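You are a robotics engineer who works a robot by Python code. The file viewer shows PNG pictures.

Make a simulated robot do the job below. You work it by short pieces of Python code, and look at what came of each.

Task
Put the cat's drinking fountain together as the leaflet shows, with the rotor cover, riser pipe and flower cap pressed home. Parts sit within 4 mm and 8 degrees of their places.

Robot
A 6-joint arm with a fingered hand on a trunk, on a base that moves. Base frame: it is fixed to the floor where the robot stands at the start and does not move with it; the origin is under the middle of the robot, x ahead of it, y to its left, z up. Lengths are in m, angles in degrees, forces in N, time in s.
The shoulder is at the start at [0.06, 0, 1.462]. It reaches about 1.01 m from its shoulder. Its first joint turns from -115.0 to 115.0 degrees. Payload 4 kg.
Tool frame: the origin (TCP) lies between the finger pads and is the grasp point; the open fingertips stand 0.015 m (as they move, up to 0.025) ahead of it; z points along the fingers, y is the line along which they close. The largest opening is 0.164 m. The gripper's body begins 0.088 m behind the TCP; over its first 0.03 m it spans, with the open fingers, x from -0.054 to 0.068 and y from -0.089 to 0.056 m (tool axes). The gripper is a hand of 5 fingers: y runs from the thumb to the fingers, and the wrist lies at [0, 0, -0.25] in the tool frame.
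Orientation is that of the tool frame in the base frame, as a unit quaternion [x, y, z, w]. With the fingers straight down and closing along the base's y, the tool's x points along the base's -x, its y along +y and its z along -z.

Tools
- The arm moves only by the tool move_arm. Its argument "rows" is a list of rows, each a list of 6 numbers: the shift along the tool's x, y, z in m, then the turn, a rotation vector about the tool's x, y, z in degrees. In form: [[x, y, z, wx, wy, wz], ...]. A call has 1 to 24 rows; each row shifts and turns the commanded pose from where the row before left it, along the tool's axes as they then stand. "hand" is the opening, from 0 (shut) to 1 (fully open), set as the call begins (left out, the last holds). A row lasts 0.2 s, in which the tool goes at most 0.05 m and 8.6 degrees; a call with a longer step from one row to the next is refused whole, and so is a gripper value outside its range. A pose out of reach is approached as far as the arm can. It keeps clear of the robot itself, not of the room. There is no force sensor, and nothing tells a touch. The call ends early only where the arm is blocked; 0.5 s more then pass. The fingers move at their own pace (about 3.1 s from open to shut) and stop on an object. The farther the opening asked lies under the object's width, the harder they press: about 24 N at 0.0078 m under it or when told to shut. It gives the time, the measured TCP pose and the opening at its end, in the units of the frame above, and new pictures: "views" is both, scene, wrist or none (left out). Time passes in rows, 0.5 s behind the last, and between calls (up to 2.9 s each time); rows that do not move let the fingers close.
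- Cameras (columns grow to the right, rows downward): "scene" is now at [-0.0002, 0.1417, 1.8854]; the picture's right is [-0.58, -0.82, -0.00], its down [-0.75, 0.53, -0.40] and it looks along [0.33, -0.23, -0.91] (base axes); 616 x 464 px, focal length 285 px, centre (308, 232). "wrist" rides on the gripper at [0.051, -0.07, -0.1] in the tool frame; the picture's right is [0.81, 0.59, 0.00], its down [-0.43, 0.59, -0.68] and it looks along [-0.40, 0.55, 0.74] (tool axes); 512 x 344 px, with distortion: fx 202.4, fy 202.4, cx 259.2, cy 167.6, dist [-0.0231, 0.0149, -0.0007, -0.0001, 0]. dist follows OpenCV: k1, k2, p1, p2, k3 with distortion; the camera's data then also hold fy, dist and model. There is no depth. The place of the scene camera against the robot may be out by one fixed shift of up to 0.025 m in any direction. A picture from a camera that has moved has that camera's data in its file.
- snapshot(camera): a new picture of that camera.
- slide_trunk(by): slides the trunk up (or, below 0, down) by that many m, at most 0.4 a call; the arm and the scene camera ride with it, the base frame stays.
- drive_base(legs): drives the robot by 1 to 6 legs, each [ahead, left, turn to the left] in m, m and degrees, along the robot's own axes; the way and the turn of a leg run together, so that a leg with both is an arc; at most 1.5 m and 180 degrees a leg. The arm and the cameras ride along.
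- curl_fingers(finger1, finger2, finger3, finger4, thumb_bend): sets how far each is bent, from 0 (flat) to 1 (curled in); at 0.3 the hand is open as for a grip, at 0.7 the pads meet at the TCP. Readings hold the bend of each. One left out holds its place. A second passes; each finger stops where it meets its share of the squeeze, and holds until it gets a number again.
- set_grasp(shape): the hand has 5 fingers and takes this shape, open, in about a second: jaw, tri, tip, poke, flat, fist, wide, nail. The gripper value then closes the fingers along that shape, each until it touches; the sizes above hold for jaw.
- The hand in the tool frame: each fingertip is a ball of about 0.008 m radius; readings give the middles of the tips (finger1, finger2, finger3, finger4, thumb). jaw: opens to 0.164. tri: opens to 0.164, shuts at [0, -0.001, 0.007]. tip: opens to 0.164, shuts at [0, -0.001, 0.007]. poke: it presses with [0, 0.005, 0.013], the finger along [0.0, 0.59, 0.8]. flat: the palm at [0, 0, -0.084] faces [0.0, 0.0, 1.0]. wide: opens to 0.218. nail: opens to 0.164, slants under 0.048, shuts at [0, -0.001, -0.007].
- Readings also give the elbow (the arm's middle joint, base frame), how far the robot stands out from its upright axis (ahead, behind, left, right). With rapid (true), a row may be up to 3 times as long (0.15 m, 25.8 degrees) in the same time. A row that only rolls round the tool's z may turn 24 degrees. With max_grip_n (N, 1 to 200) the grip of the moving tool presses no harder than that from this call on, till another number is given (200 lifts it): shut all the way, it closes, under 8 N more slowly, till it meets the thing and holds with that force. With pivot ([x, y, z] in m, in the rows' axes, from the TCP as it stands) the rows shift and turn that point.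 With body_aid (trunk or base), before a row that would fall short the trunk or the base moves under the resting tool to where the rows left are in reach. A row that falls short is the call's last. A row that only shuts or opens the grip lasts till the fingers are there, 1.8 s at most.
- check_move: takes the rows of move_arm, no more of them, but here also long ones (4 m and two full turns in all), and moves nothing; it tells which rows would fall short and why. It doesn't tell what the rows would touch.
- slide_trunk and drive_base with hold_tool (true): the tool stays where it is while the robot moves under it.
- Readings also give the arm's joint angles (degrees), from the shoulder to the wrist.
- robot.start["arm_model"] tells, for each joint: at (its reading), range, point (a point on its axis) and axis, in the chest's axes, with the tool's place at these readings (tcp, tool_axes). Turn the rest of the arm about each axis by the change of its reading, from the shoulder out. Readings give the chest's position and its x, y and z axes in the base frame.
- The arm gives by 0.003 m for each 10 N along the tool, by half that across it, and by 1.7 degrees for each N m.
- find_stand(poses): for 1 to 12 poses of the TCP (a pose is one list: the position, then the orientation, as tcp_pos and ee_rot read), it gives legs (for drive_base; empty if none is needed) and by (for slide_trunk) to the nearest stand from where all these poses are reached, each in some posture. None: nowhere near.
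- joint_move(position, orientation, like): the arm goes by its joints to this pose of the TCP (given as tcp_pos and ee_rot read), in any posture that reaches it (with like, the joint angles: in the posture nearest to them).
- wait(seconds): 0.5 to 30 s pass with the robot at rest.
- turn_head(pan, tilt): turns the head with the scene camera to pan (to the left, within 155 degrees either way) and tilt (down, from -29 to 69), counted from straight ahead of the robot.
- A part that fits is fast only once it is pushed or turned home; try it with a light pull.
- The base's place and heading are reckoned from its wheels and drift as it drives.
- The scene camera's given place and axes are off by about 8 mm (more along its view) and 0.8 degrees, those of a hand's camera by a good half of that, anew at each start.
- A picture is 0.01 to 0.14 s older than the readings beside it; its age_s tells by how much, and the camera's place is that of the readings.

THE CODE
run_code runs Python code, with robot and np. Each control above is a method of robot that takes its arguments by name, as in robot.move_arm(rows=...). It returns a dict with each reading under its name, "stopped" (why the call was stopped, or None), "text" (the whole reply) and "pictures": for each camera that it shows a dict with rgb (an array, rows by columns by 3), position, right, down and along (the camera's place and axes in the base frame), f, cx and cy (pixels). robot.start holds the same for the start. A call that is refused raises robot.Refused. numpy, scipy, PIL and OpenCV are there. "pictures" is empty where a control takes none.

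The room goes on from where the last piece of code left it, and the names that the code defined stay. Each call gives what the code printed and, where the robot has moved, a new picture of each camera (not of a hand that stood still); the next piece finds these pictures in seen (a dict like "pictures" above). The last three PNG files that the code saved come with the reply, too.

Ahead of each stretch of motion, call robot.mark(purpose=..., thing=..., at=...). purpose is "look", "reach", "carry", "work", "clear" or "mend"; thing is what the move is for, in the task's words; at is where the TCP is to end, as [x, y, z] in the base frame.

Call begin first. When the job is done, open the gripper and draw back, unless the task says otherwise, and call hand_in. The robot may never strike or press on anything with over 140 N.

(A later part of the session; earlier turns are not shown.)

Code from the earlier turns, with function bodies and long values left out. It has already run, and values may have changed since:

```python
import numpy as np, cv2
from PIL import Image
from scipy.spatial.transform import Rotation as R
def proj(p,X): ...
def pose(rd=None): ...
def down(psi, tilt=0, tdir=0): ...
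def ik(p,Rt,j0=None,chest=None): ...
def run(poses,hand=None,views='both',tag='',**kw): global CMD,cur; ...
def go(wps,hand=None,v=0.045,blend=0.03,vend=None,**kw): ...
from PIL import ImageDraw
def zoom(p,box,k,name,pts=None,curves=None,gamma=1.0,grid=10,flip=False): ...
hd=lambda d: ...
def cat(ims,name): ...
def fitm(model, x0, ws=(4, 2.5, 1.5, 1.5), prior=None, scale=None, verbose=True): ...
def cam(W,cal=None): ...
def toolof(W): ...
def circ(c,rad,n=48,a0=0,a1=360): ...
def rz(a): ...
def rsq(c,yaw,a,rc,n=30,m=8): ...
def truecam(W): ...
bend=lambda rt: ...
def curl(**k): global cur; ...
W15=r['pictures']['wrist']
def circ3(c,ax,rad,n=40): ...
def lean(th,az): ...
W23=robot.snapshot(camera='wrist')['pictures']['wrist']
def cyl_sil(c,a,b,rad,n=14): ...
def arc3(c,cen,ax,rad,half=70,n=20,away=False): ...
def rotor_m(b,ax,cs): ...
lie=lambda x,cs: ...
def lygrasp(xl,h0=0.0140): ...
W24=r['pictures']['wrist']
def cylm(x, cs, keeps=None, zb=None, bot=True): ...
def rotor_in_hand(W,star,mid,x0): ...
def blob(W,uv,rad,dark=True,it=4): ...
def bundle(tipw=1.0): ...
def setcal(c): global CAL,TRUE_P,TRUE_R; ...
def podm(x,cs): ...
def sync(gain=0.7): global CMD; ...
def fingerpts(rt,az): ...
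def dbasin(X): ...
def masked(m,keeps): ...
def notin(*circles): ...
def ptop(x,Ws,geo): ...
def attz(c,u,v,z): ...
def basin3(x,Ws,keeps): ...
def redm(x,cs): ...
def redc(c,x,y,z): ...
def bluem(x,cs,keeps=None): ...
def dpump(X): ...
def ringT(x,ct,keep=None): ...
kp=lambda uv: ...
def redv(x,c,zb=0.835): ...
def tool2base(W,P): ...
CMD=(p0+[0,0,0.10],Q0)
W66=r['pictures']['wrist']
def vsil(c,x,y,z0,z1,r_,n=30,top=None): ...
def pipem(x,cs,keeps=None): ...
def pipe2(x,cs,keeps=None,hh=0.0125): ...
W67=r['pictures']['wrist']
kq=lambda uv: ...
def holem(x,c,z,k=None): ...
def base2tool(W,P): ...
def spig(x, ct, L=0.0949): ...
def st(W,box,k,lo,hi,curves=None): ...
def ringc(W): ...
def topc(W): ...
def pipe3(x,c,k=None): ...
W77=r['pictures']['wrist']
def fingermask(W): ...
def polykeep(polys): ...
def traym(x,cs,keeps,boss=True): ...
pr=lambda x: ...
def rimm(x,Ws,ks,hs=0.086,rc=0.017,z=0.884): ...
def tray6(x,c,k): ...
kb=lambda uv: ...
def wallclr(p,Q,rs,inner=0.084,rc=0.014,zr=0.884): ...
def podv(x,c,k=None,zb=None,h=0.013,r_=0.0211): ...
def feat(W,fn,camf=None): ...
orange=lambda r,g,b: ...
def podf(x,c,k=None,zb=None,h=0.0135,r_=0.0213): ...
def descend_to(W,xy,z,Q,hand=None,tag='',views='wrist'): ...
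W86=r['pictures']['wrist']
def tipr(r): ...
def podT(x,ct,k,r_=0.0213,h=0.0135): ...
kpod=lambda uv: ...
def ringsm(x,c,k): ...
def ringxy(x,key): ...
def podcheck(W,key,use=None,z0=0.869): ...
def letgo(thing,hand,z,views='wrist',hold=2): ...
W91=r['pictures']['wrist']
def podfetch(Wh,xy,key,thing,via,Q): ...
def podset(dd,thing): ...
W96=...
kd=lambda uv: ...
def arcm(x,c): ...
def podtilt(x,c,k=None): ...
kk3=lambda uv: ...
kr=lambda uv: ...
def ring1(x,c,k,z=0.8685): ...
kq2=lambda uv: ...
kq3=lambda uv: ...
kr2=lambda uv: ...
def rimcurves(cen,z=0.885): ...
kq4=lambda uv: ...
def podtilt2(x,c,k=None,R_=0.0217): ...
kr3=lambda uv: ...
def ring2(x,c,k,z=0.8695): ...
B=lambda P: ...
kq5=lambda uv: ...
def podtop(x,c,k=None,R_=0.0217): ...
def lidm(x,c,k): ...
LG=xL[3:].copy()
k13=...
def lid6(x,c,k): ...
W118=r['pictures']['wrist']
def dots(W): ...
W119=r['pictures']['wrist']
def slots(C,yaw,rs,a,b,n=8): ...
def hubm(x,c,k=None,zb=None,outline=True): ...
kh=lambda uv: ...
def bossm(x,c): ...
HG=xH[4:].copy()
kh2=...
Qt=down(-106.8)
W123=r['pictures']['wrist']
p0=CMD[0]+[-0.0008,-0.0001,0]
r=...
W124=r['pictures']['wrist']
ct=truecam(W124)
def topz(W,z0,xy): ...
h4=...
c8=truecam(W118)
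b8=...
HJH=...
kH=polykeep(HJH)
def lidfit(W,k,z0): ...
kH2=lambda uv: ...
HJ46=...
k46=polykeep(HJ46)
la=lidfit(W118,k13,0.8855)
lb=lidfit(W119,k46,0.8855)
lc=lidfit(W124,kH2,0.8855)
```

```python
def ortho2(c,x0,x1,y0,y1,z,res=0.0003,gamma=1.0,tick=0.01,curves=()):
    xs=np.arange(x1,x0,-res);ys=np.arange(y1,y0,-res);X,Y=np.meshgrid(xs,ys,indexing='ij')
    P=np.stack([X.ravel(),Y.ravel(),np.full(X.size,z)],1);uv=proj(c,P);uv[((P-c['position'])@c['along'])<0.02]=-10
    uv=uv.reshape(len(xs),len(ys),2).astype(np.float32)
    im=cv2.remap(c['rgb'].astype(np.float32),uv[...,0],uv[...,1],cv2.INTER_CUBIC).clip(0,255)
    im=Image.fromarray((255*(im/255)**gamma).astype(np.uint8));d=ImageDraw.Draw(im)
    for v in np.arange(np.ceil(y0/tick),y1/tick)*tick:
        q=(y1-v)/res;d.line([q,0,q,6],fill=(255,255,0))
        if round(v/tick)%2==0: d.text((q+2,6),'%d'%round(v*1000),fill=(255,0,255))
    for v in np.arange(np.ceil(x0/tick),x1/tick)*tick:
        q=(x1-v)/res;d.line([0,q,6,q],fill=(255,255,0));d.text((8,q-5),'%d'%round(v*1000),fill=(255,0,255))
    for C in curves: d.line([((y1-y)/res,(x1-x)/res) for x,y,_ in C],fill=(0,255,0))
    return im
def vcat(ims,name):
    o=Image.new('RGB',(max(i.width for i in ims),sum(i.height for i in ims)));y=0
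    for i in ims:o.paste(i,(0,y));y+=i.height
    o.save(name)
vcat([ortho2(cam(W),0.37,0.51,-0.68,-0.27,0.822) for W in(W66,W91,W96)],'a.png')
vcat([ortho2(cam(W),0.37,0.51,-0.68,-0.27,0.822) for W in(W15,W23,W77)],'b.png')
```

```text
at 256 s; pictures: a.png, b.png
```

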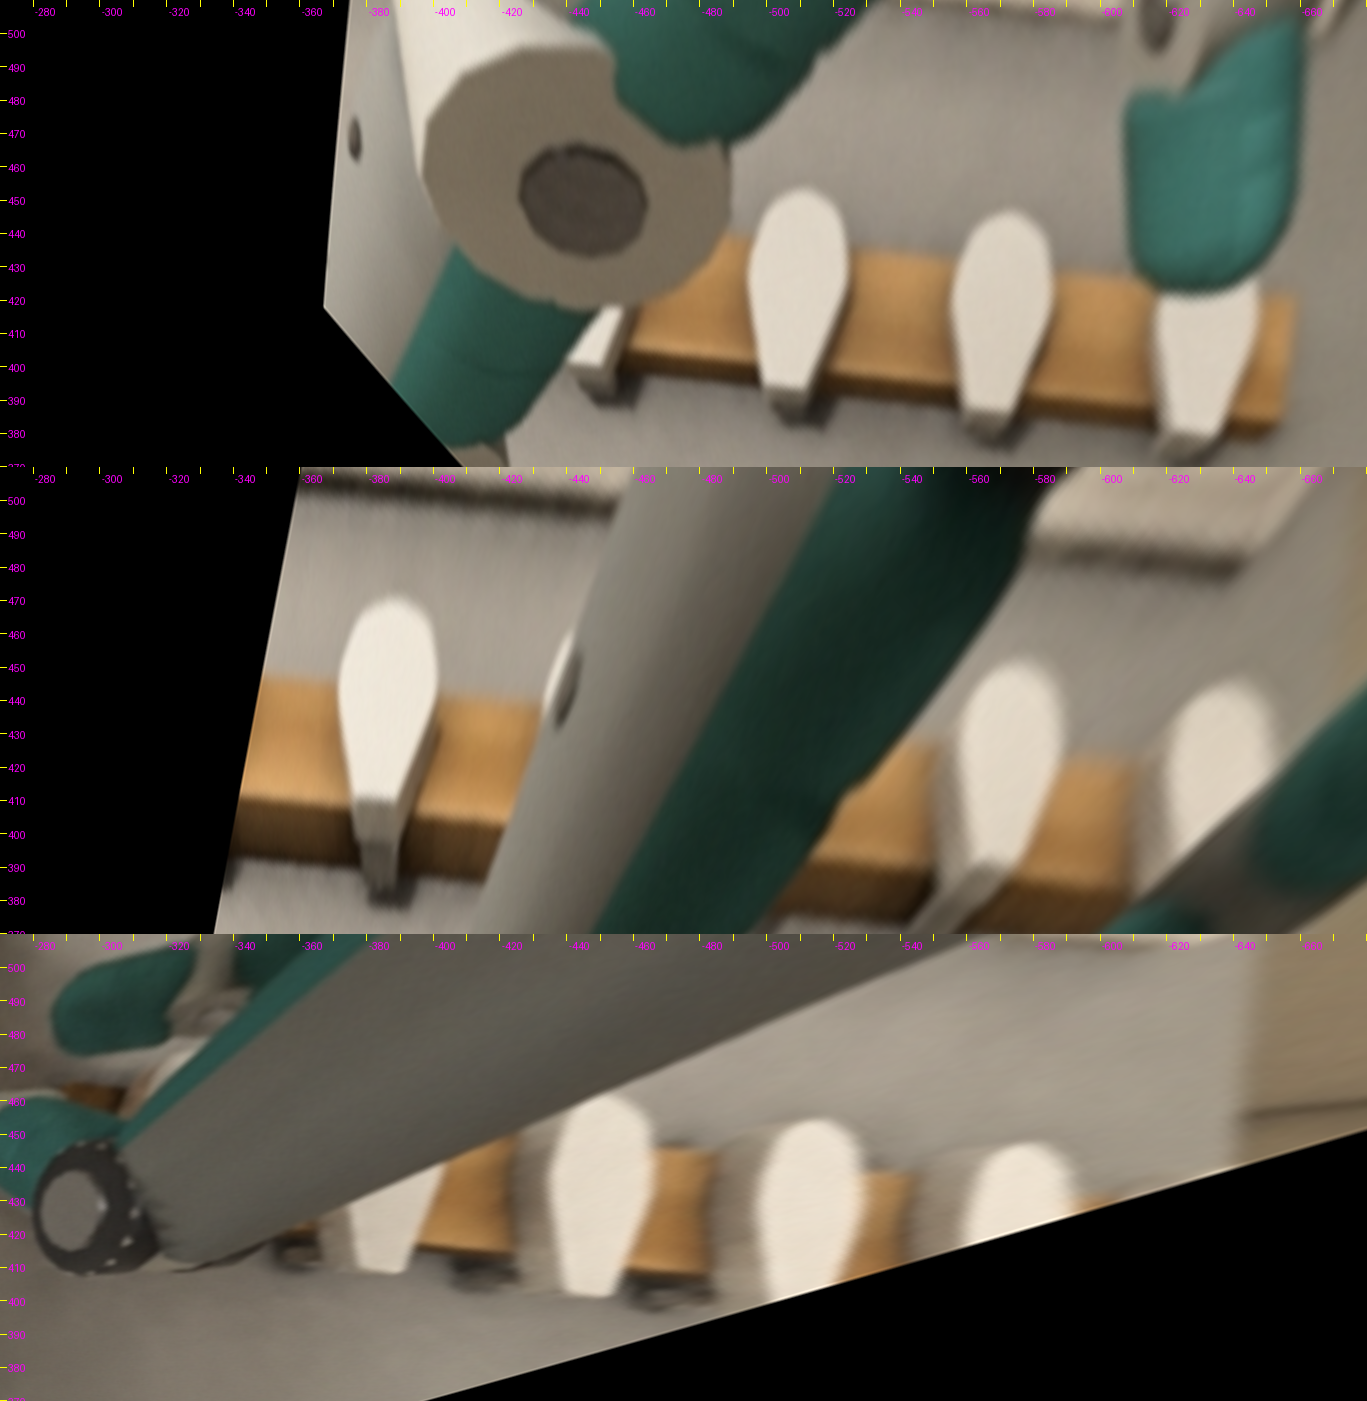

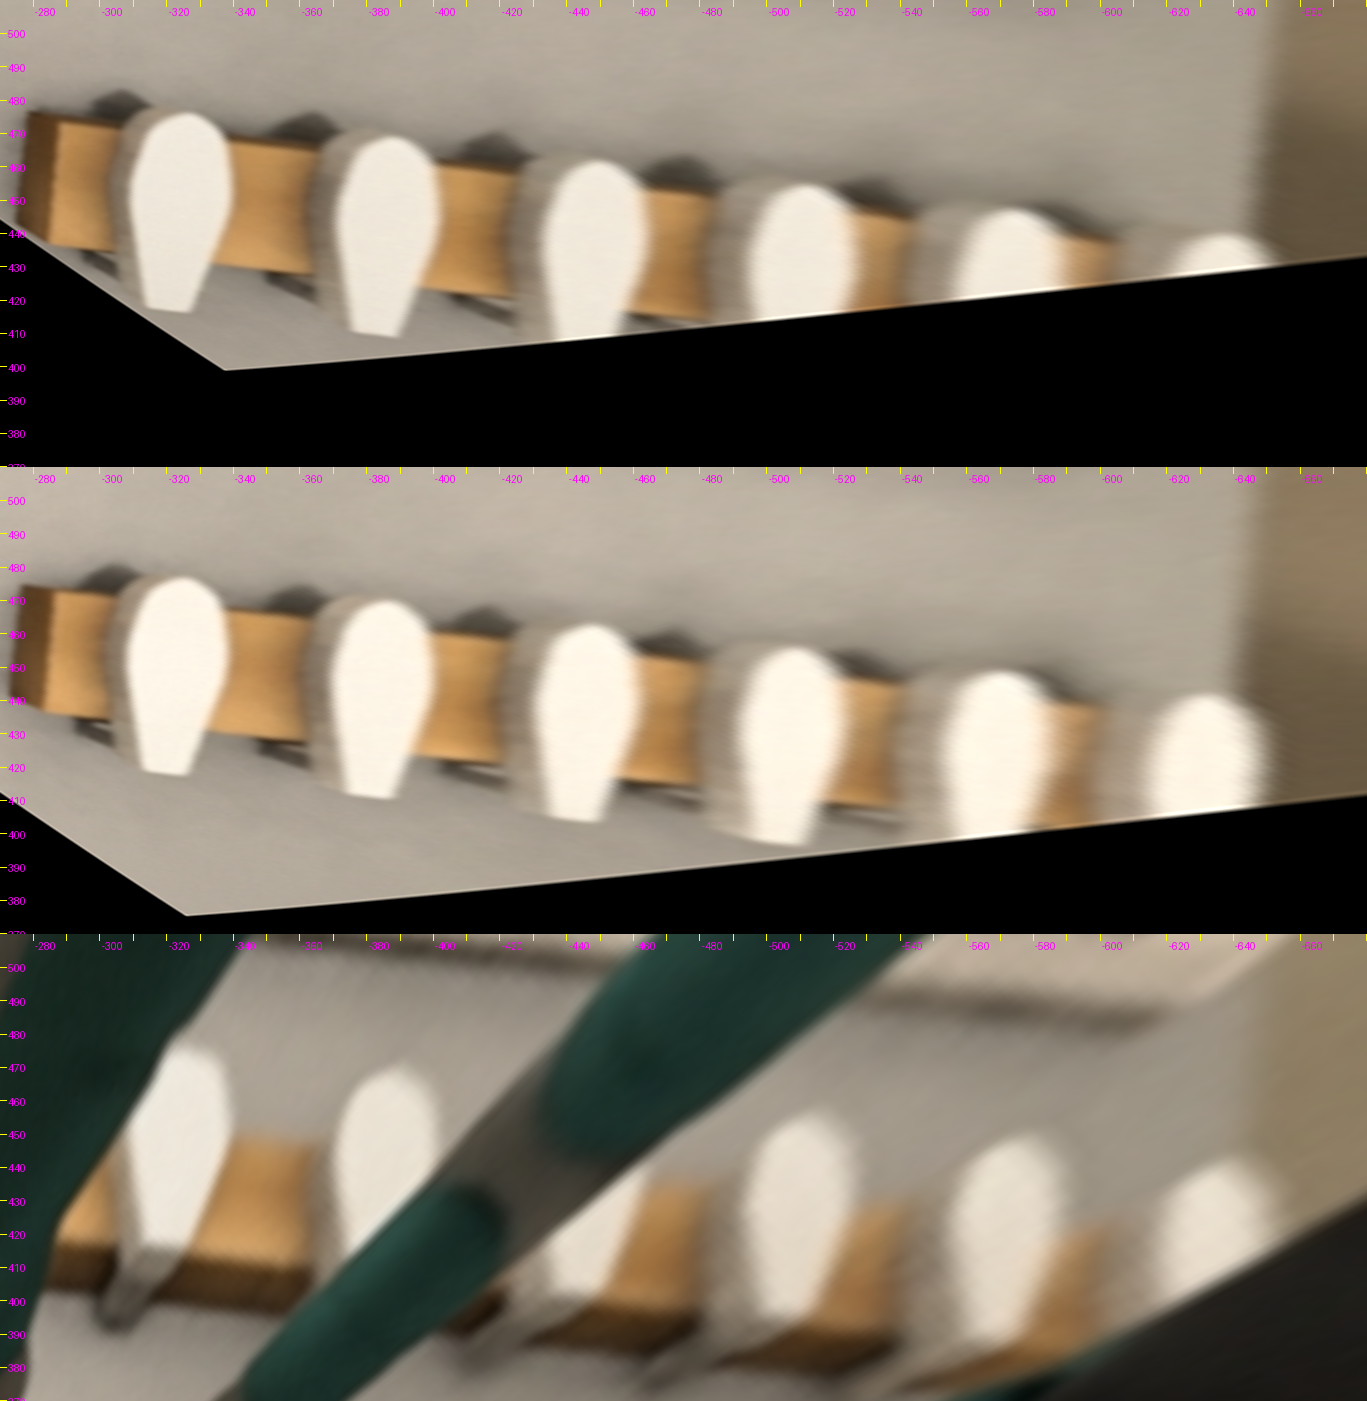

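```python
robot.mark(purpose='clear',thing='green hub',at=[0.322,-0.005,0.97])
p0=CMD[0].copy()
r=run([(p0+[0,0,0.003],Qt),(p0+[0,0,0.0055],Qt)],hand=0.46,views='wrist',tag='hub release');W125=r['pictures']['wrist'];print(tipr(r))
pb=pose()[0]
cur=robot.slide_trunk(by=0.042);print(cur['tcp_pos'],cur['chest position'],cur['trunk travel left (down, up)'])
CMD=(CMD[0]+[0,0,0.042],Qt)
W126=robot.snapshot(camera='wrist')['pictures']['wrist']
c=cam(W126);print(toolof(W126)[0])
def hubfit(W,x0,k=None,outline=False,z0=0.9235,w=300):
    c=cam(W);return fitm(lambda x:hubm([x[0],x[1],x[2],x[3],*HG],c,k,None,outline),[x0[0],x0[1],z0,x0[2]],ws=(2.5,1.5,1.2),prior=lambda x:np.array([(x[2]-z0)*w]))
kpi=lambda uv:~((uv[:,0]>246)&(uv[:,0]<269)&(uv[:,1]>122))
kpi5=lambda uv:~((uv[:,0]>243)&(uv[:,0]<269)&(uv[:,1]>150))
h125=hubfit(W125,[0.322,-0.005,-35.2],kpi5,True);h126=hubfit(W126,[0.322,-0.005,-35.2],kpi,True)
print('pipe top',topz(W125,-0.015,base2tool(W125,h125[:3])[:2]),base2tool(W125,h125[:3]))
cat([zoom(W,b,6,None,gamma=.8,curves=[proj(cam(W),P) for _,P,_,_ in hubm([*h[:4],*HG],cam(W))]) for W,h,b in((W125,h125,(200,100,320,200)),(W126,h126,(200,70,320,170)))],'a.png')
```

```text
t 258.0 tcp [ 0.3221 -0.0061  0.9266] err mm [ 2.  -1.5  0.5] rot err [0.  0.2 0.1] w 0.0751 j [-18.0, 52.2, 0.0, 137.2, -0.6, -9.3, 35.3] chest z 1.3967 stopped None
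0.045779511125809205
[0.3219, -0.0043, 0.9685] [0.002, -0.0891, 1.4402] [-0.969, 0.021]
[ 0.3221 -0.005   0.968 ]
fit [  0.3208  -0.0047   0.923  -34.4165] n 178 med res px 0.13
fit [  0.3213  -0.0052   0.9232 -34.386 ] n 181 med res px 0.14
pipe top [-0.0139 -0.0004] [-0.0003 -0.0005  0.004 ]
at 259 s; pictures: scene, wrist, a.png
```

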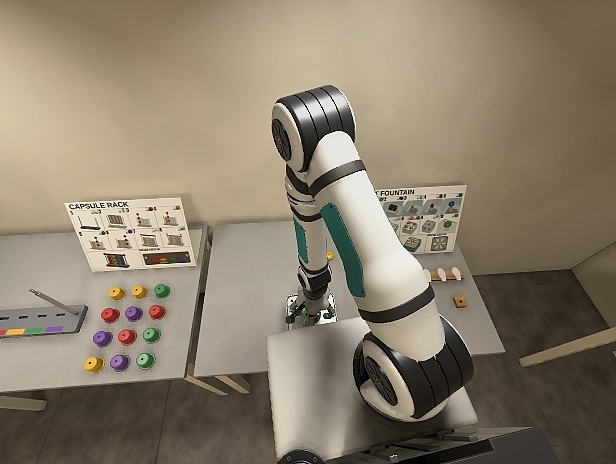

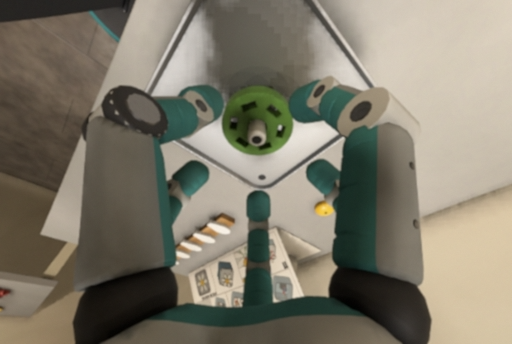

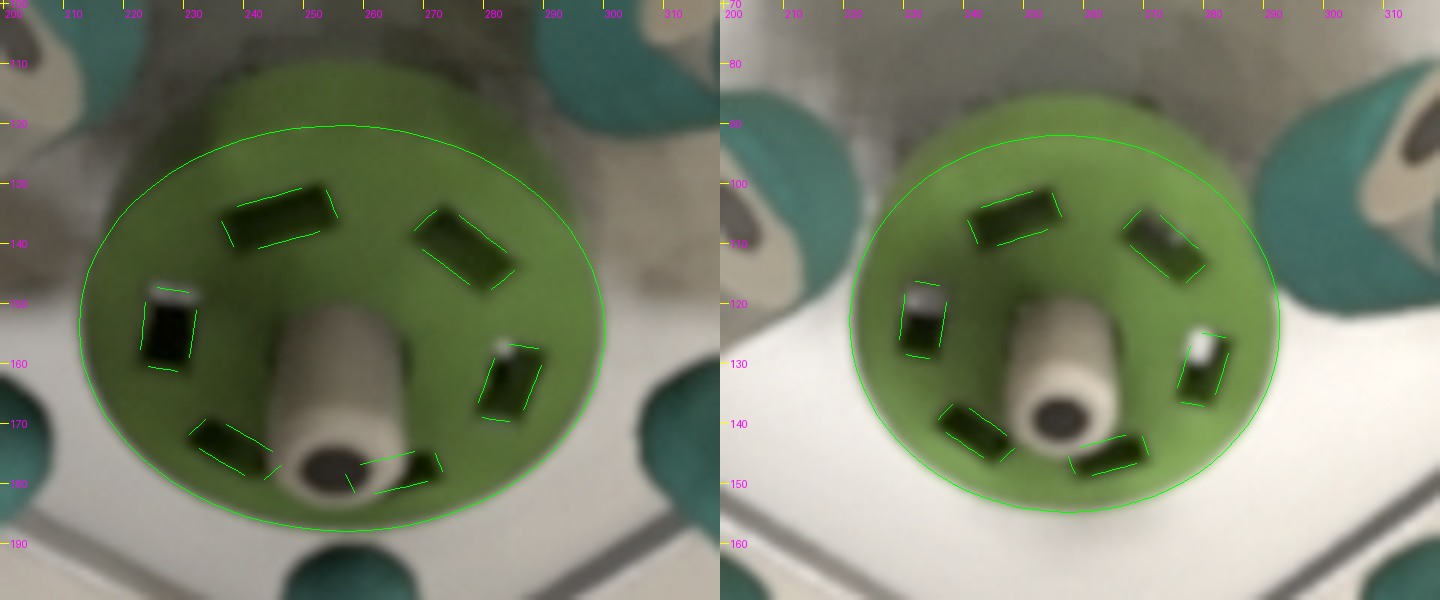

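```python
def outline(g,n=70):
    w0,sc_,a,b=g
    # tangent from (0,w0) to the ellipse
    px,py=-sc_/a,w0/b;D=np.hypot(px,py);t=np.arctan2(py,px)-np.arccos(1/D)
    T=np.array([sc_+a*np.cos(t),b*np.sin(t),0]);u=np.linspace(t,-t,n)
    E=np.stack([sc_+a*np.cos(u),b*np.sin(u),0*u],1)
    s=np.linspace(0.08,0.97,20)[:,None];A=np.array([0,w0,0])
    L1=A*(1-s)+T*s;L2=L1*[1,-1,1];e=np.linspace(-0.7,0.7,8)[:,None]*A
    return [L1,E,L2,e]
def petalm(x,c,g,k=None):
    Rr=rz(x[3])
    if len(x)>4: Rr=Rr*R.from_euler('yx',[x[4],x[5]],degrees=True)
    return [(c,np.array(x[:3])+Rr.apply(P),None,k) for P in outline(g)]
P0=np.array([[0.4165,-0.3205],[0.4095,-0.382],[0.402,-0.4445],[0.3945,-0.506],[0.387,-0.568],[0.380,-0.630]])
white=lambda W:cam(feat(W,lambda r,g,b:np.clip(b,110,255)))
views=[(W15,0),(W23,0),(W66,3),(W66,4),(W91,1),(W23,1),(W15,1),(W67,4),(W86,5)]
gs=[]
for W,i in views:
    c=cam(W)
    x=fitm(lambda x:petalm([x[0],x[1],0.823,x[2]],c,[0.007,0.036,0.024,0.015]),[*P0[i],-6.6],ws=(4,2.5,1.5),verbose=False)
    x=fitm(lambda x:petalm([x[0],x[1],0.823,x[2]],c,x[3:]),[*x,0.007,0.036,0.024,0.015],ws=(1.5,1.2));gs.append(x)
print(np.median(np.array(gs)[:,3:],0))
ch=np.array(cur['chest position'])
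for h in(-214.4,-154.4,-94.4,-34.4,25.6,85.6):
    p=np.array([0.3213,-0.005,0])+rz(h).apply([0.053,0,0])
    print(h,[ik(p+[0,0,z],down(h),j0=[-18,50,0,137,0,-9,-72-h],chest=ch)[0][[0,3,5,6]].tolist() for z in(0.938,0.975)])
print(ik(np.array([0.416,-0.634,0.829]),down(-6.6),j0=[57,80,0,50,0,40,-140],chest=ch))
```

```text
fit [ 0.4177 -0.3192 -6.3264  0.0066  0.036   0.0231  0.0152] n 118 med res px 0.04
fit [ 0.4187 -0.3181 -6.2137  0.0066  0.0356  0.023   0.0151] n 118 med res px 0.05
fit [ 0.3933 -0.5052 -6.572   0.0066  0.0351  0.0242  0.0146] n 118 med res px 0.04
fit [ 0.3864 -0.5658 -7.3743  0.0071  0.0354  0.0241  0.0147] n 118 med res px 0.06
fit [ 0.4088 -0.3822 -6.649   0.0066  0.0348  0.0253  0.0145] n 118 med res px 0.05
fit [ 0.4117 -0.3793 -6.101   0.0067  0.0357  0.0229  0.0154] n 118 med res px 0.04
fit [ 0.4104 -0.3809 -6.229   0.0068  0.0359  0.0232  0.0154] n 118 med res px 0.05
fit [ 0.3879 -0.5662 -6.8179  0.0071  0.0349  0.0245  0.0147] n 118 med res px 0.05
fit [ 0.3908 -0.6354  7.7058  0.0112  0.046   0.0087  0.014 ] n 61 med res px 0.19
[0.0067 0.0356 0.0232 0.0147]
-214.4 [[-27.7, 137.4, -16.9, 152.2], [-27.7, 141.8, -13.8, 152.3]]
-154.4 [[-16.0, 140.2, -20.8, 80.5], [-16.0, 144.7, -17.6, 80.5]]
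-94.4 [[-6.8, 135.8, -14.8, 11.4], [-6.8, 140.1, -11.8, 11.4]]
-34.4 [[-10.0, 129.2, -7.3, -45.3], [-10.0, 133.2, -4.4, -45.1]]
25.6 [[-19.1, 126.8, -4.9, -96.1], [-19.1, 130.7, -2.0, -95.5]]
85.6 [[-27.4, 130.7, -8.9, -148.1], [-27.3, 134.7, -6.0, -148.0]]
(array([  57. ,   99.8,    0. ,   36.1,    0. ,   44.1, -140.5]), 0.0)
at 259 s; pictures: none, as the robot has not moved
```

```python
PG=[0.0068,0.0355,0.024,0.015]
P0=np.array([[0.4175,-0.3193],[0.4100,-0.3812],[0.4022,-0.4432],[0.3945,-0.5052],[0.3872,-0.5665],[0.3800,-0.6285]])
SG=0.0365
def gcen(o,h): return np.array([o[0],o[1],0])+rz(h).apply([SG,0,0])
Qr=down(-6.4);g=gcen(P0[0],-6.4)
robot.mark(purpose='reach',thing='petal 1',at=[g[0],g[1],0.83])
r=go([(np.array([0.385,-0.16,0.97]),down(-62)),(g+[0,0,0.90],down(-14)),(g+[0,0,0.858],Qr)],hand=0.26,v=0.048,blend=0.04,vend=0.012,views='none',tag='petal1 hover')
curl(finger1=0.0,finger4=0.3)
W127=robot.snapshot(camera='wrist')['pictures']['wrist'];print(toolof(W127)[0],cur['fingertips'])
Image.fromarray(W127['rgb']).resize((1024,688),Image.BICUBIC).save('a.png')
```

```text
t 263.2 tcp [ 0.4553 -0.323   0.8584] err mm [1.5 0.4 0.4] rot err [-0.  -0.1 -0. ] w 0.0429 j [30.5, 73.6, 0.0, 96.7, 0.8, 9.4, -115.0] chest z 1.44 stopped None
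t 264.5 bend [0.49, 0.6, 0.6, 0.49, 0.6] tips r [49.9 29.  29.3 49.3 29.8] z [10.7  7.5  6.2 10.3  7.3]
[ 0.4541 -0.3237  0.8586] [[0.0476, -0.0149, 0.0107], [0.0165, 0.0238, 0.0075], [-0.0165, 0.0242, 0.0062], [-0.047, -0.015, 0.0103], [-0.0002, -0.0298, 0.0073]]
at 264 s; pictures: scene, wrist, a.png
```

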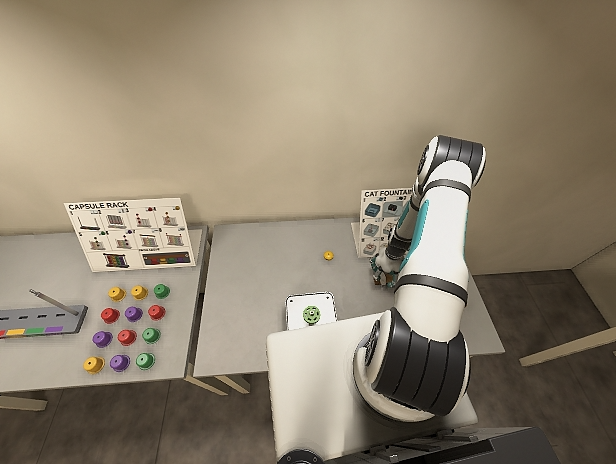

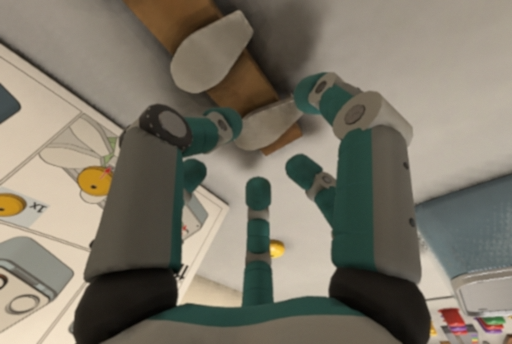

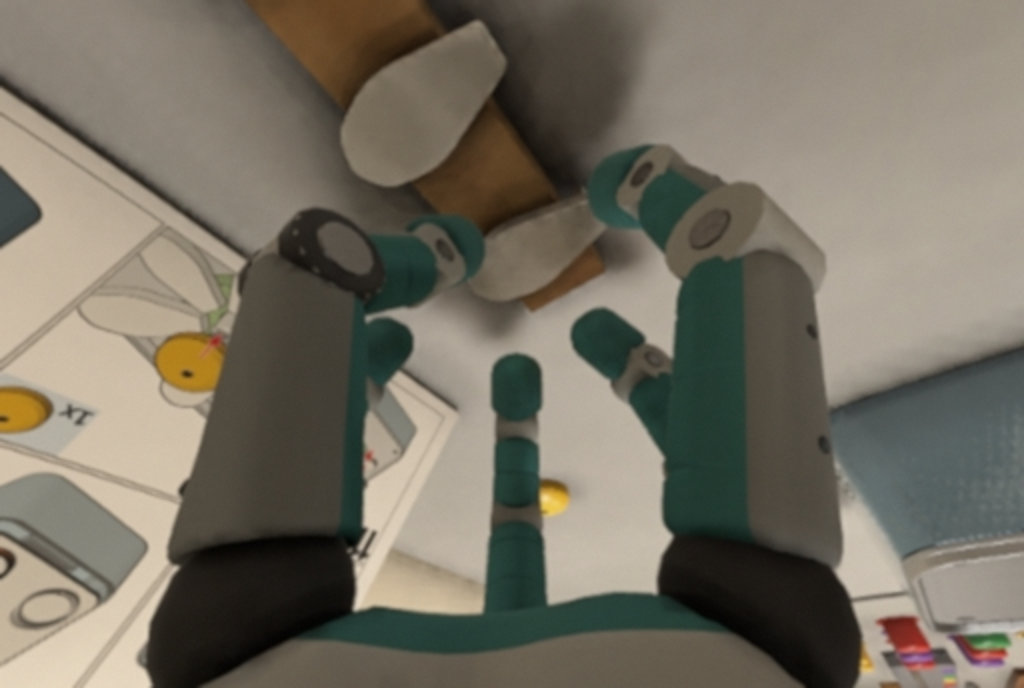

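```python
c=cam(W127)
k1=lambda uv:(uv[:,0]>244)&(uv[:,0]<293)|(uv[:,1]>143)
p1=fitm(lambda x:petalm([x[0],x[1],0.823,x[2]],c,PG,k1),[*P0[0],-6.4],ws=(2.5,1.5,1.2))
p2=fitm(lambda x:petalm(x,c,PG),[*P0[1],0.823,-6.4],ws=(3,1.5,1.2))
def side(x,c,g,t,k=None):
    L=outline(g);Rr=rz(x[3]);return [(c,np.array(x[:3])+Rr.apply(L[2]-[0,0,t]),None,k)]
cat([zoom(W127,(225,80,315,165),8,None,gamma=.7,curves=[proj(c,P) for _,P,_,_ in petalm([p1[0],p1[1],0.823,p1[2]],c,PG)+side([p1[0],p1[1],0.823,p1[2]],c,PG,0.008)]),zoom(W127,(165,5,265,100),7,None,gamma=.7,curves=[proj(c,P) for _,P,_,_ in petalm(p2,c,PG)])],'a.png')
# side geometry from W86 / W91
for W,i,box,nm in((W91,1,(420,160,490,215),'b.png'),(W86,4,(455,170,512,230),'c.png')):
    c_=cam(W);x=fitm(lambda x:petalm([x[0],x[1],0.823,x[2]],c_,PG),[*P0[i],-6.5],ws=(4,2.5,1.5),verbose=False)
    o=np.array([x[0],x[1],0.823]);Rr=rz(x[2])
    cv=[o+Rr.apply(np.array(q)/1000) for q in([[0,6.8,0],[0,6.8,-8],[0,-6.8,-8],[0,-6.8,0],[0,6.8,0]],[[0,5,-8],[0,5,-18],[0,-5,-18],[0,-5,-8]])]
    zoom(W,box,14,nm,gamma=.6,curves=[proj(c_,P) for P in cv])
```

```text
fit [ 0.4161 -0.3207 -5.9149] n 81 med res px 0.09
fit [ 0.4089 -0.3815  0.823  -6.3821] n 118 med res px 0.17
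at 264 s; pictures: a.png, b.png, c.png
```

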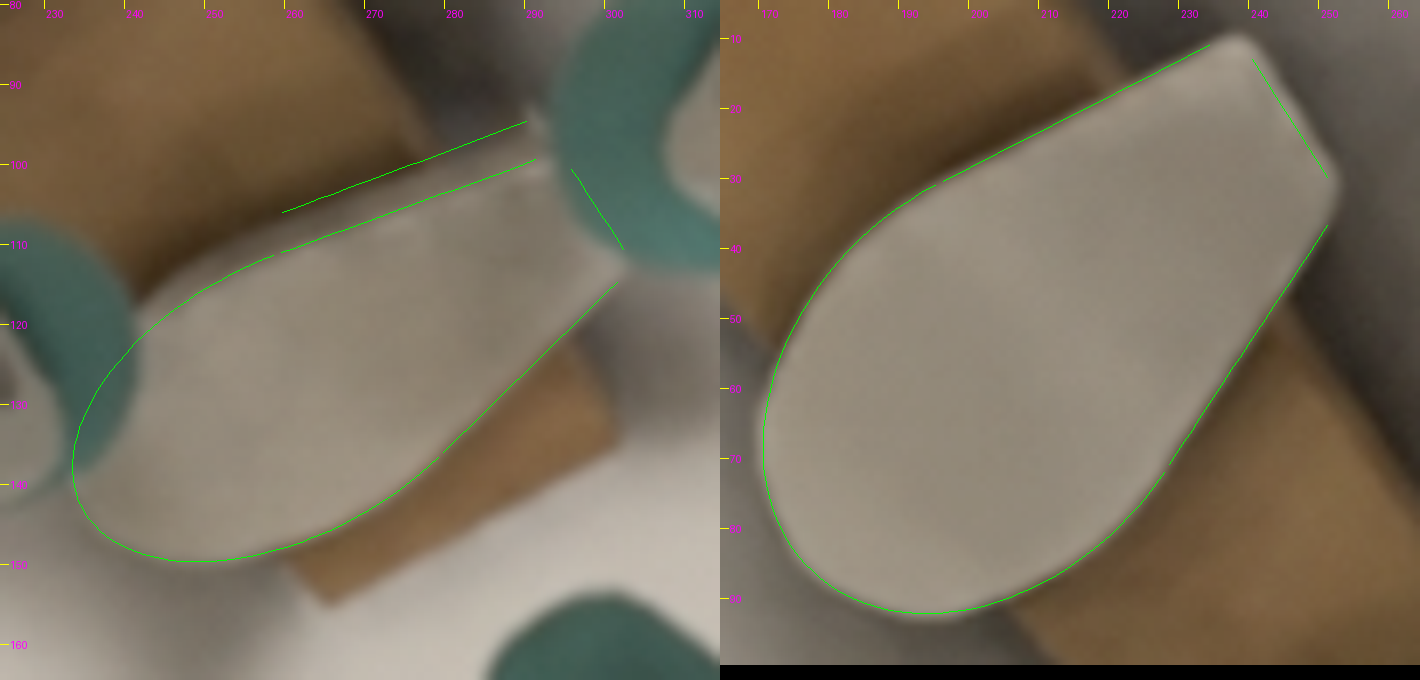

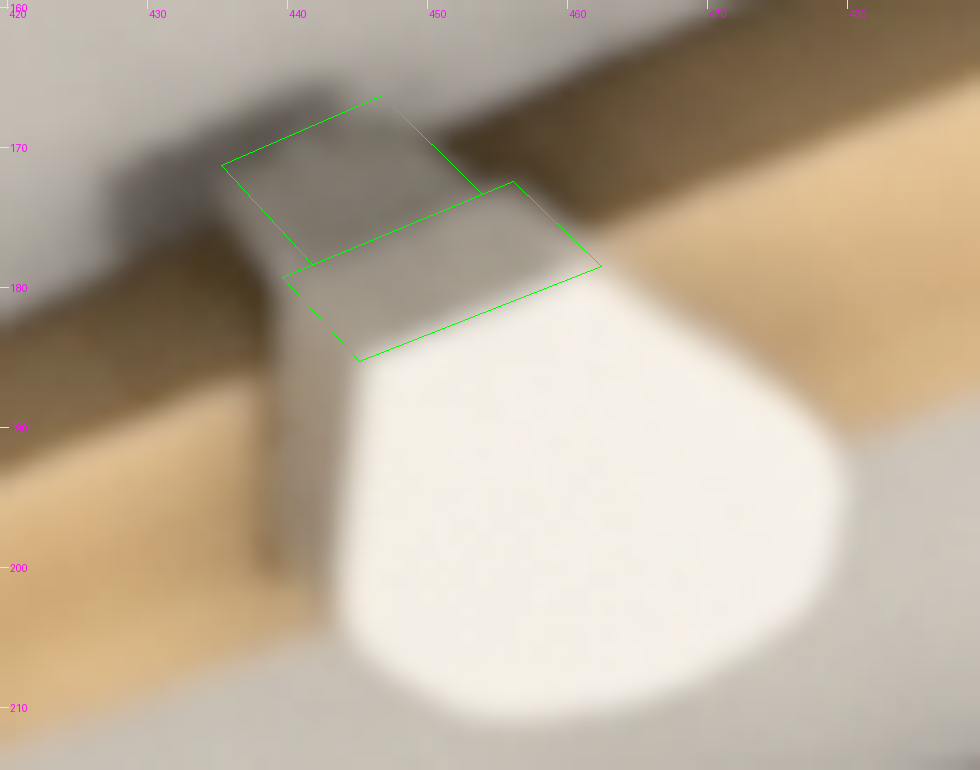

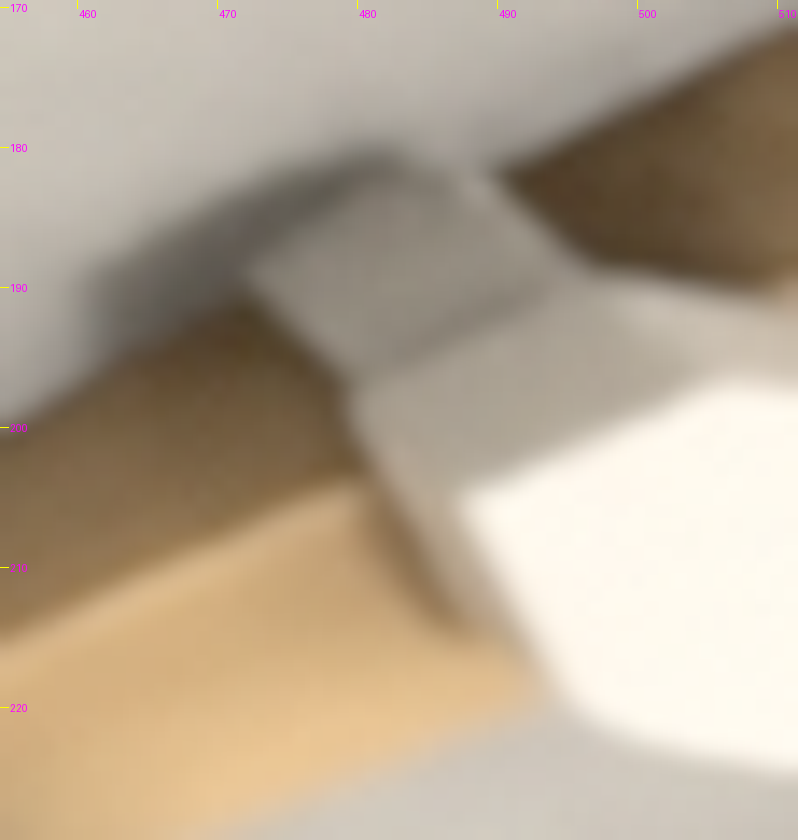

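```python
g=gcen(p1[:2],-6.3)+rz(-6.3).apply([0,0.0003,0])
Qr=down(-6.3)
r=descend_to(W127,g[:2],0.8294,Qr,tag='petal1 down');W128=r['pictures']['wrist'];print(r['bend'],r['fingertips'],toolof(W128)[0])
c=cam(W128)
zoom(W128,(200,95,340,205),7,'a.png',gamma=.7,curves=[proj(c,P) for _,P,_,_ in petalm([p1[0],p1[1],0.823,-6.3],c,PG)])
```

```text
t 265.8 tcp [ 0.4546 -0.325   0.8294] err mm [ 2.5 -0.9  0.5] rot err [-0.  -0.1 -0.1] w 0.0599 j [30.7, 78.2, 0.0, 92.7, 0.7, 8.8, -115.0] chest z 1.44 stopped None
[0.36, 0.6, 0.6, 0.36, 0.6] [[0.0749, -0.024, 0.0075], [0.017, 0.0242, 0.0064], [-0.0165, 0.0242, 0.0062], [-0.073, -0.0238, 0.0088], [-0.0002, -0.0298, 0.0073]] [ 0.4528 -0.3242  0.8314]
at 266 s; pictures: scene, wrist, a.png
```

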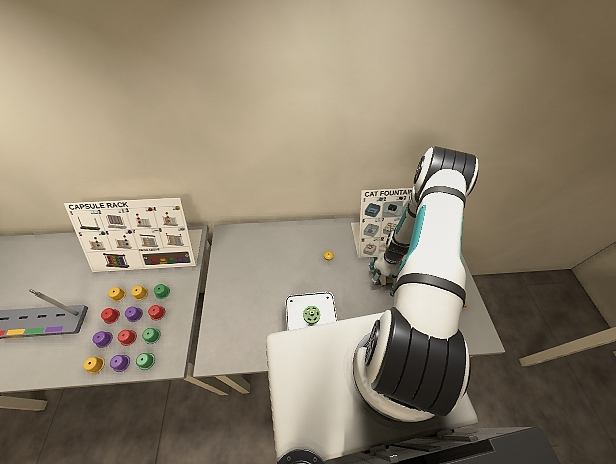

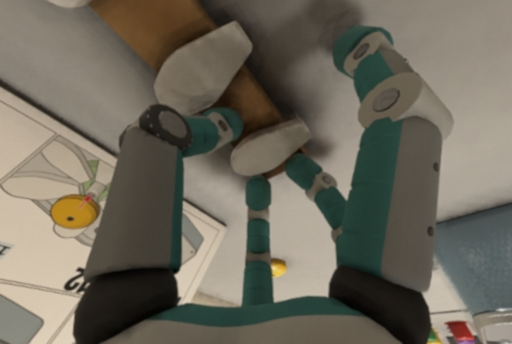

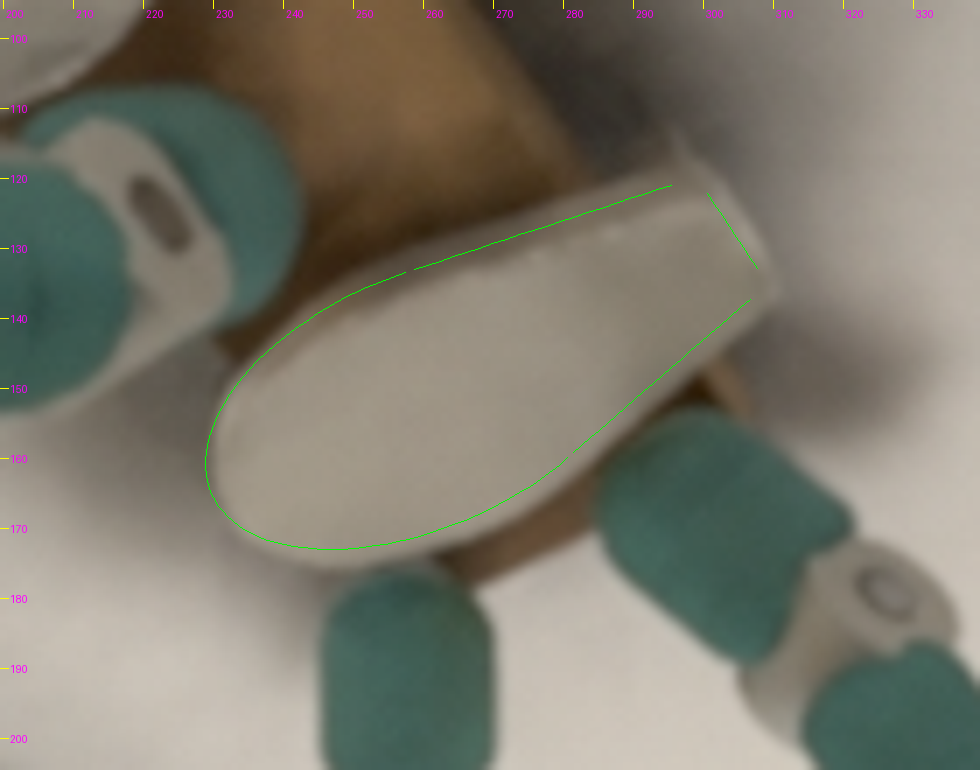

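```python
def petalT(x,ct,k=None):
    # tool frame: origin x,y,z ; yaw about tool z (0 = blade along -x) ; pitch, roll
    Rr=rz(x[3])*(R.from_euler('yx',[x[4],x[5]],degrees=True) if len(x)>4 else R.identity())*R.from_euler('y',180,degrees=True)
    return [(ct,np.array(x[:3])+Rr.apply(P),None,k) for P in outline(PG)]
ct=truecam(W128)
t1=fitm(lambda x:petalT(x,ct),[0.0365,0,0.0064,0],ws=(2.5,1.5,1.2))
print('centre',t1[:3]+rz(t1[3]).apply([-0.0355,0,0]))
if abs(t1[1])<0.003 and t1[2]<0.008:
    curl(finger2=bend(0.0212),finger3=bend(0.0215),thumb_bend=bend(0.019))
    W129=robot.snapshot(camera='wrist')['pictures']['wrist'];print(cur['fingertips'])
    zoom(W129,(200,95,340,205),7,'a.png',gamma=.7,curves=[proj(ct,P) for _,P,_,_ in petalT(t1,ct)])
```

```text
fit [ 0.037   0.001   0.0077 -0.3133] n 111 med res px 0.11
centre [0.0015 0.0012 0.0077]
t 267.1 bend [0.18, 0.64, 0.63, 0.31, 0.63] tips r [105.4  21.9  23.4  89.1  25.4] z [-1.5  5.6  5.3  6.9  7.4]
[[0.1002, -0.0326, -0.0015], [0.0121, 0.0183, 0.0056], [-0.0131, 0.0194, 0.0053], [-0.0846, -0.028, 0.0069], [-0.0005, -0.0254, 0.0074]]
at 267 s; pictures: scene, wrist, a.png
```

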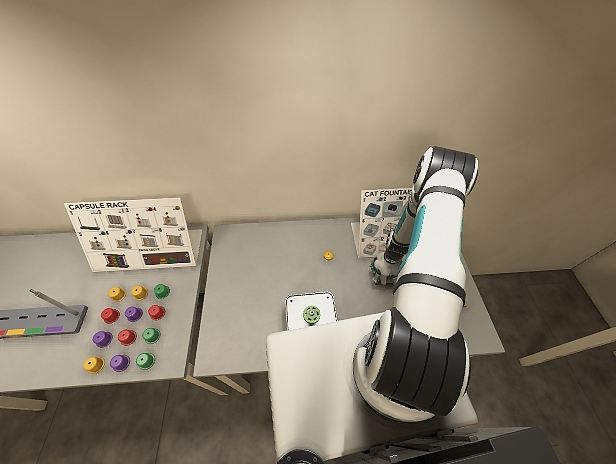

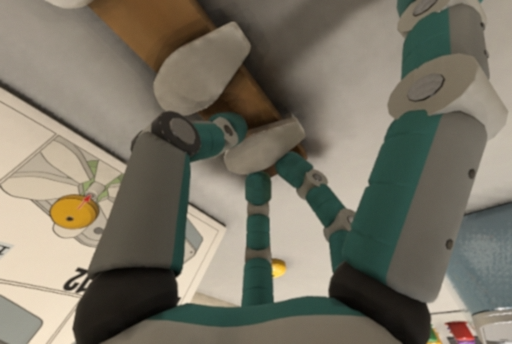

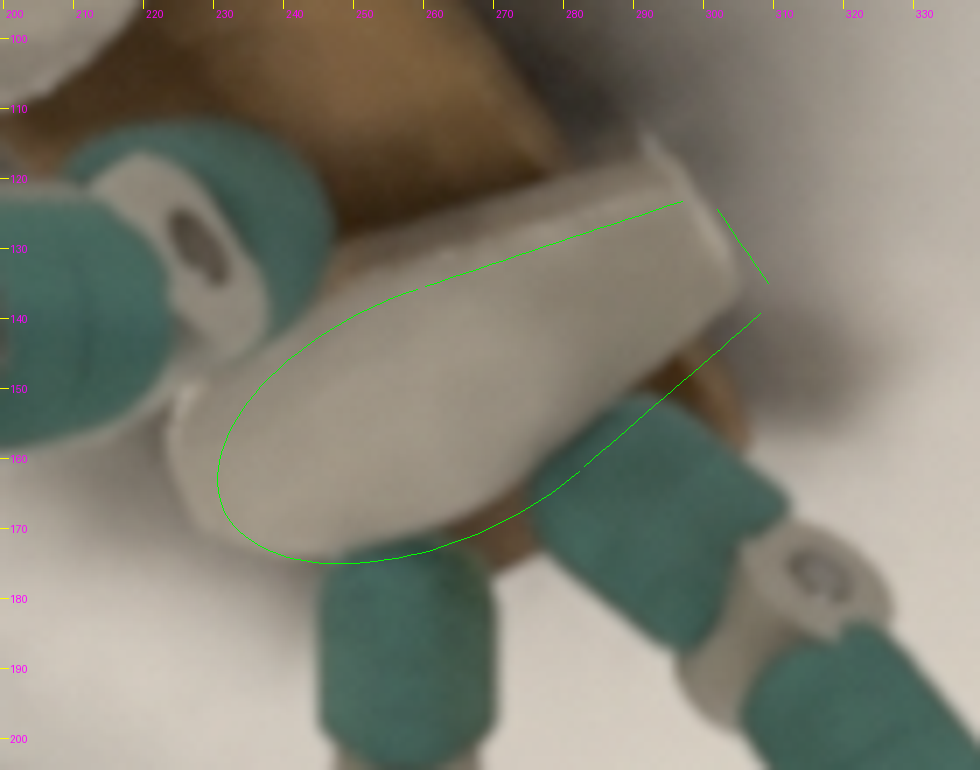

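```python
ct=truecam(W129)
kpt=lambda uv:~(((uv[:,0]<250)&(uv[:,1]<150))|((uv[:,1]>169)&(uv[:,0]>245))|((uv[:,0]>273)&(uv[:,0]<296)&(uv[:,1]>148)))
t2=fitm(lambda x:petalT(x,ct,kpt),t1+[-0.003,-0.002,0,0],ws=(3,2,1.5,1.2),prior=lambda x:np.array([(x[2]-0.0072)*1000]))
def gaps(t,tips):
    P=np.vstack([m[1] for m in petalT(t,ct)]);out=[]
    for i in(1,2,4):
        q=np.array(tips[i]);d=np.linalg.norm(P[:,:2]-q[:2],axis=1).min();out.append((round(d*1000,1),round((t[2]-q[2])*1000,1)))
    return out
print(gaps(t2,cur['fingertips']))
zoom(W129,(200,95,340,205),7,'a.png',gamma=.7,curves=[proj(ct,P) for _,P,_,_ in petalT(t2,ct)],pts=proj(ct,np.array(cur['fingertips'])[[1,2,4]]))
```

```text
fit [ 0.0362 -0.003   0.0055  1.2775] n 78 med res px 0.18
[(np.float64(8.4), np.float64(-0.1)), (np.float64(10.4), np.float64(0.2)), (np.float64(6.6), np.float64(-1.9))]
at 267 s; pictures: a.png
```

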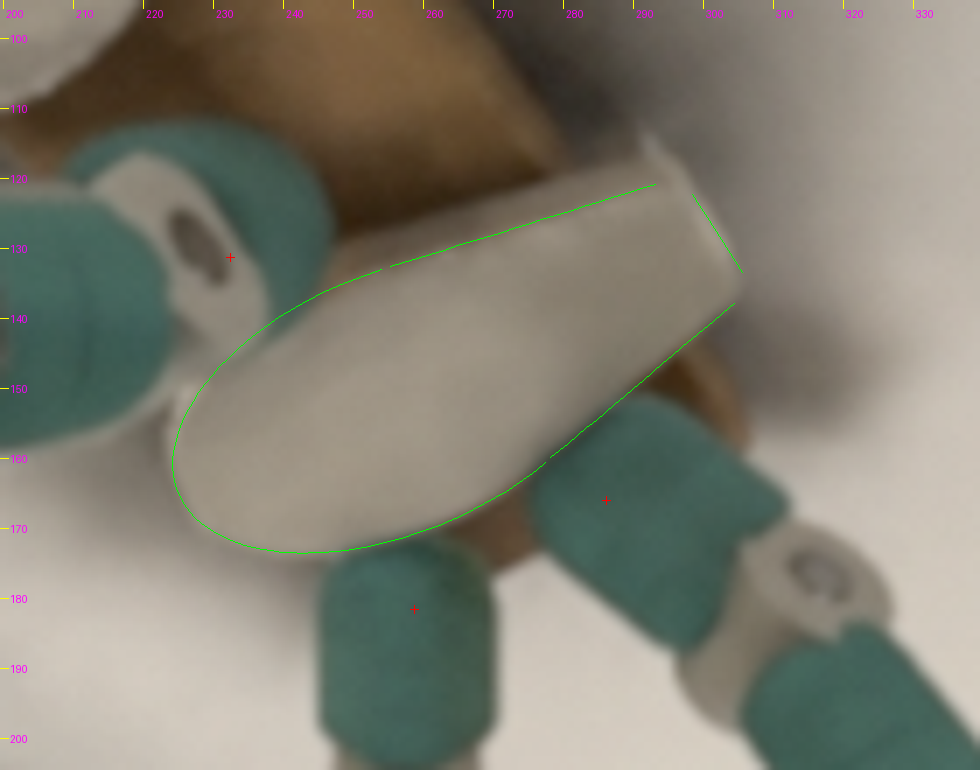

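```python
HEAD=[-214.4,-154.4,-94.4,-34.4,25.6,85.6]
HUB=np.array([0.3213,-0.005])
def slotp(h): return np.r_[HUB,0]+rz(h).apply([0.0198,0,0])
def placep(h): return (np.r_[HUB,0.938]+rz(h).apply([0.053,0,0])).tolist()
robot.mark(purpose='carry',thing='petal 1',at=placep(HEAD[0]))
r=run([(CMD[0]+[0,0,z],CMD[1]) for z in (0.0007,0.0014,0.003,0.008,0.016,0.026)],views='wrist',tag='lift petal1')
W130=r['pictures']['wrist'];print(r['bend'],r['fingertips'])
zoom(W130,(200,85,340,205),7,'a.png',gamma=.7,curves=[proj(ct,P) for _,P,_,_ in petalT(t2,ct)],pts=proj(ct,np.array(cur['fingertips'])[[1,2,4]]))
```

```text
t 268.8 tcp [ 0.4541 -0.3237  0.8557] err mm [2.  0.4 0.8] rot err [ 0.1 -0.  -0.1] w 0.0993 j [30.7, 74.2, 0.0, 96.3, 0.3, 9.4, -114.7] chest z 1.4394 stopped None
[0.0, 0.63, 0.63, 0.3, 0.63] [[0.1126, -0.0362, -0.0107], [0.0128, 0.0179, 0.007], [-0.0131, 0.0194, 0.0053], [-0.0861, -0.0285, 0.0071], [-0.0003, -0.0238, 0.0079]]
at 269 s; pictures: scene, wrist, a.png
```

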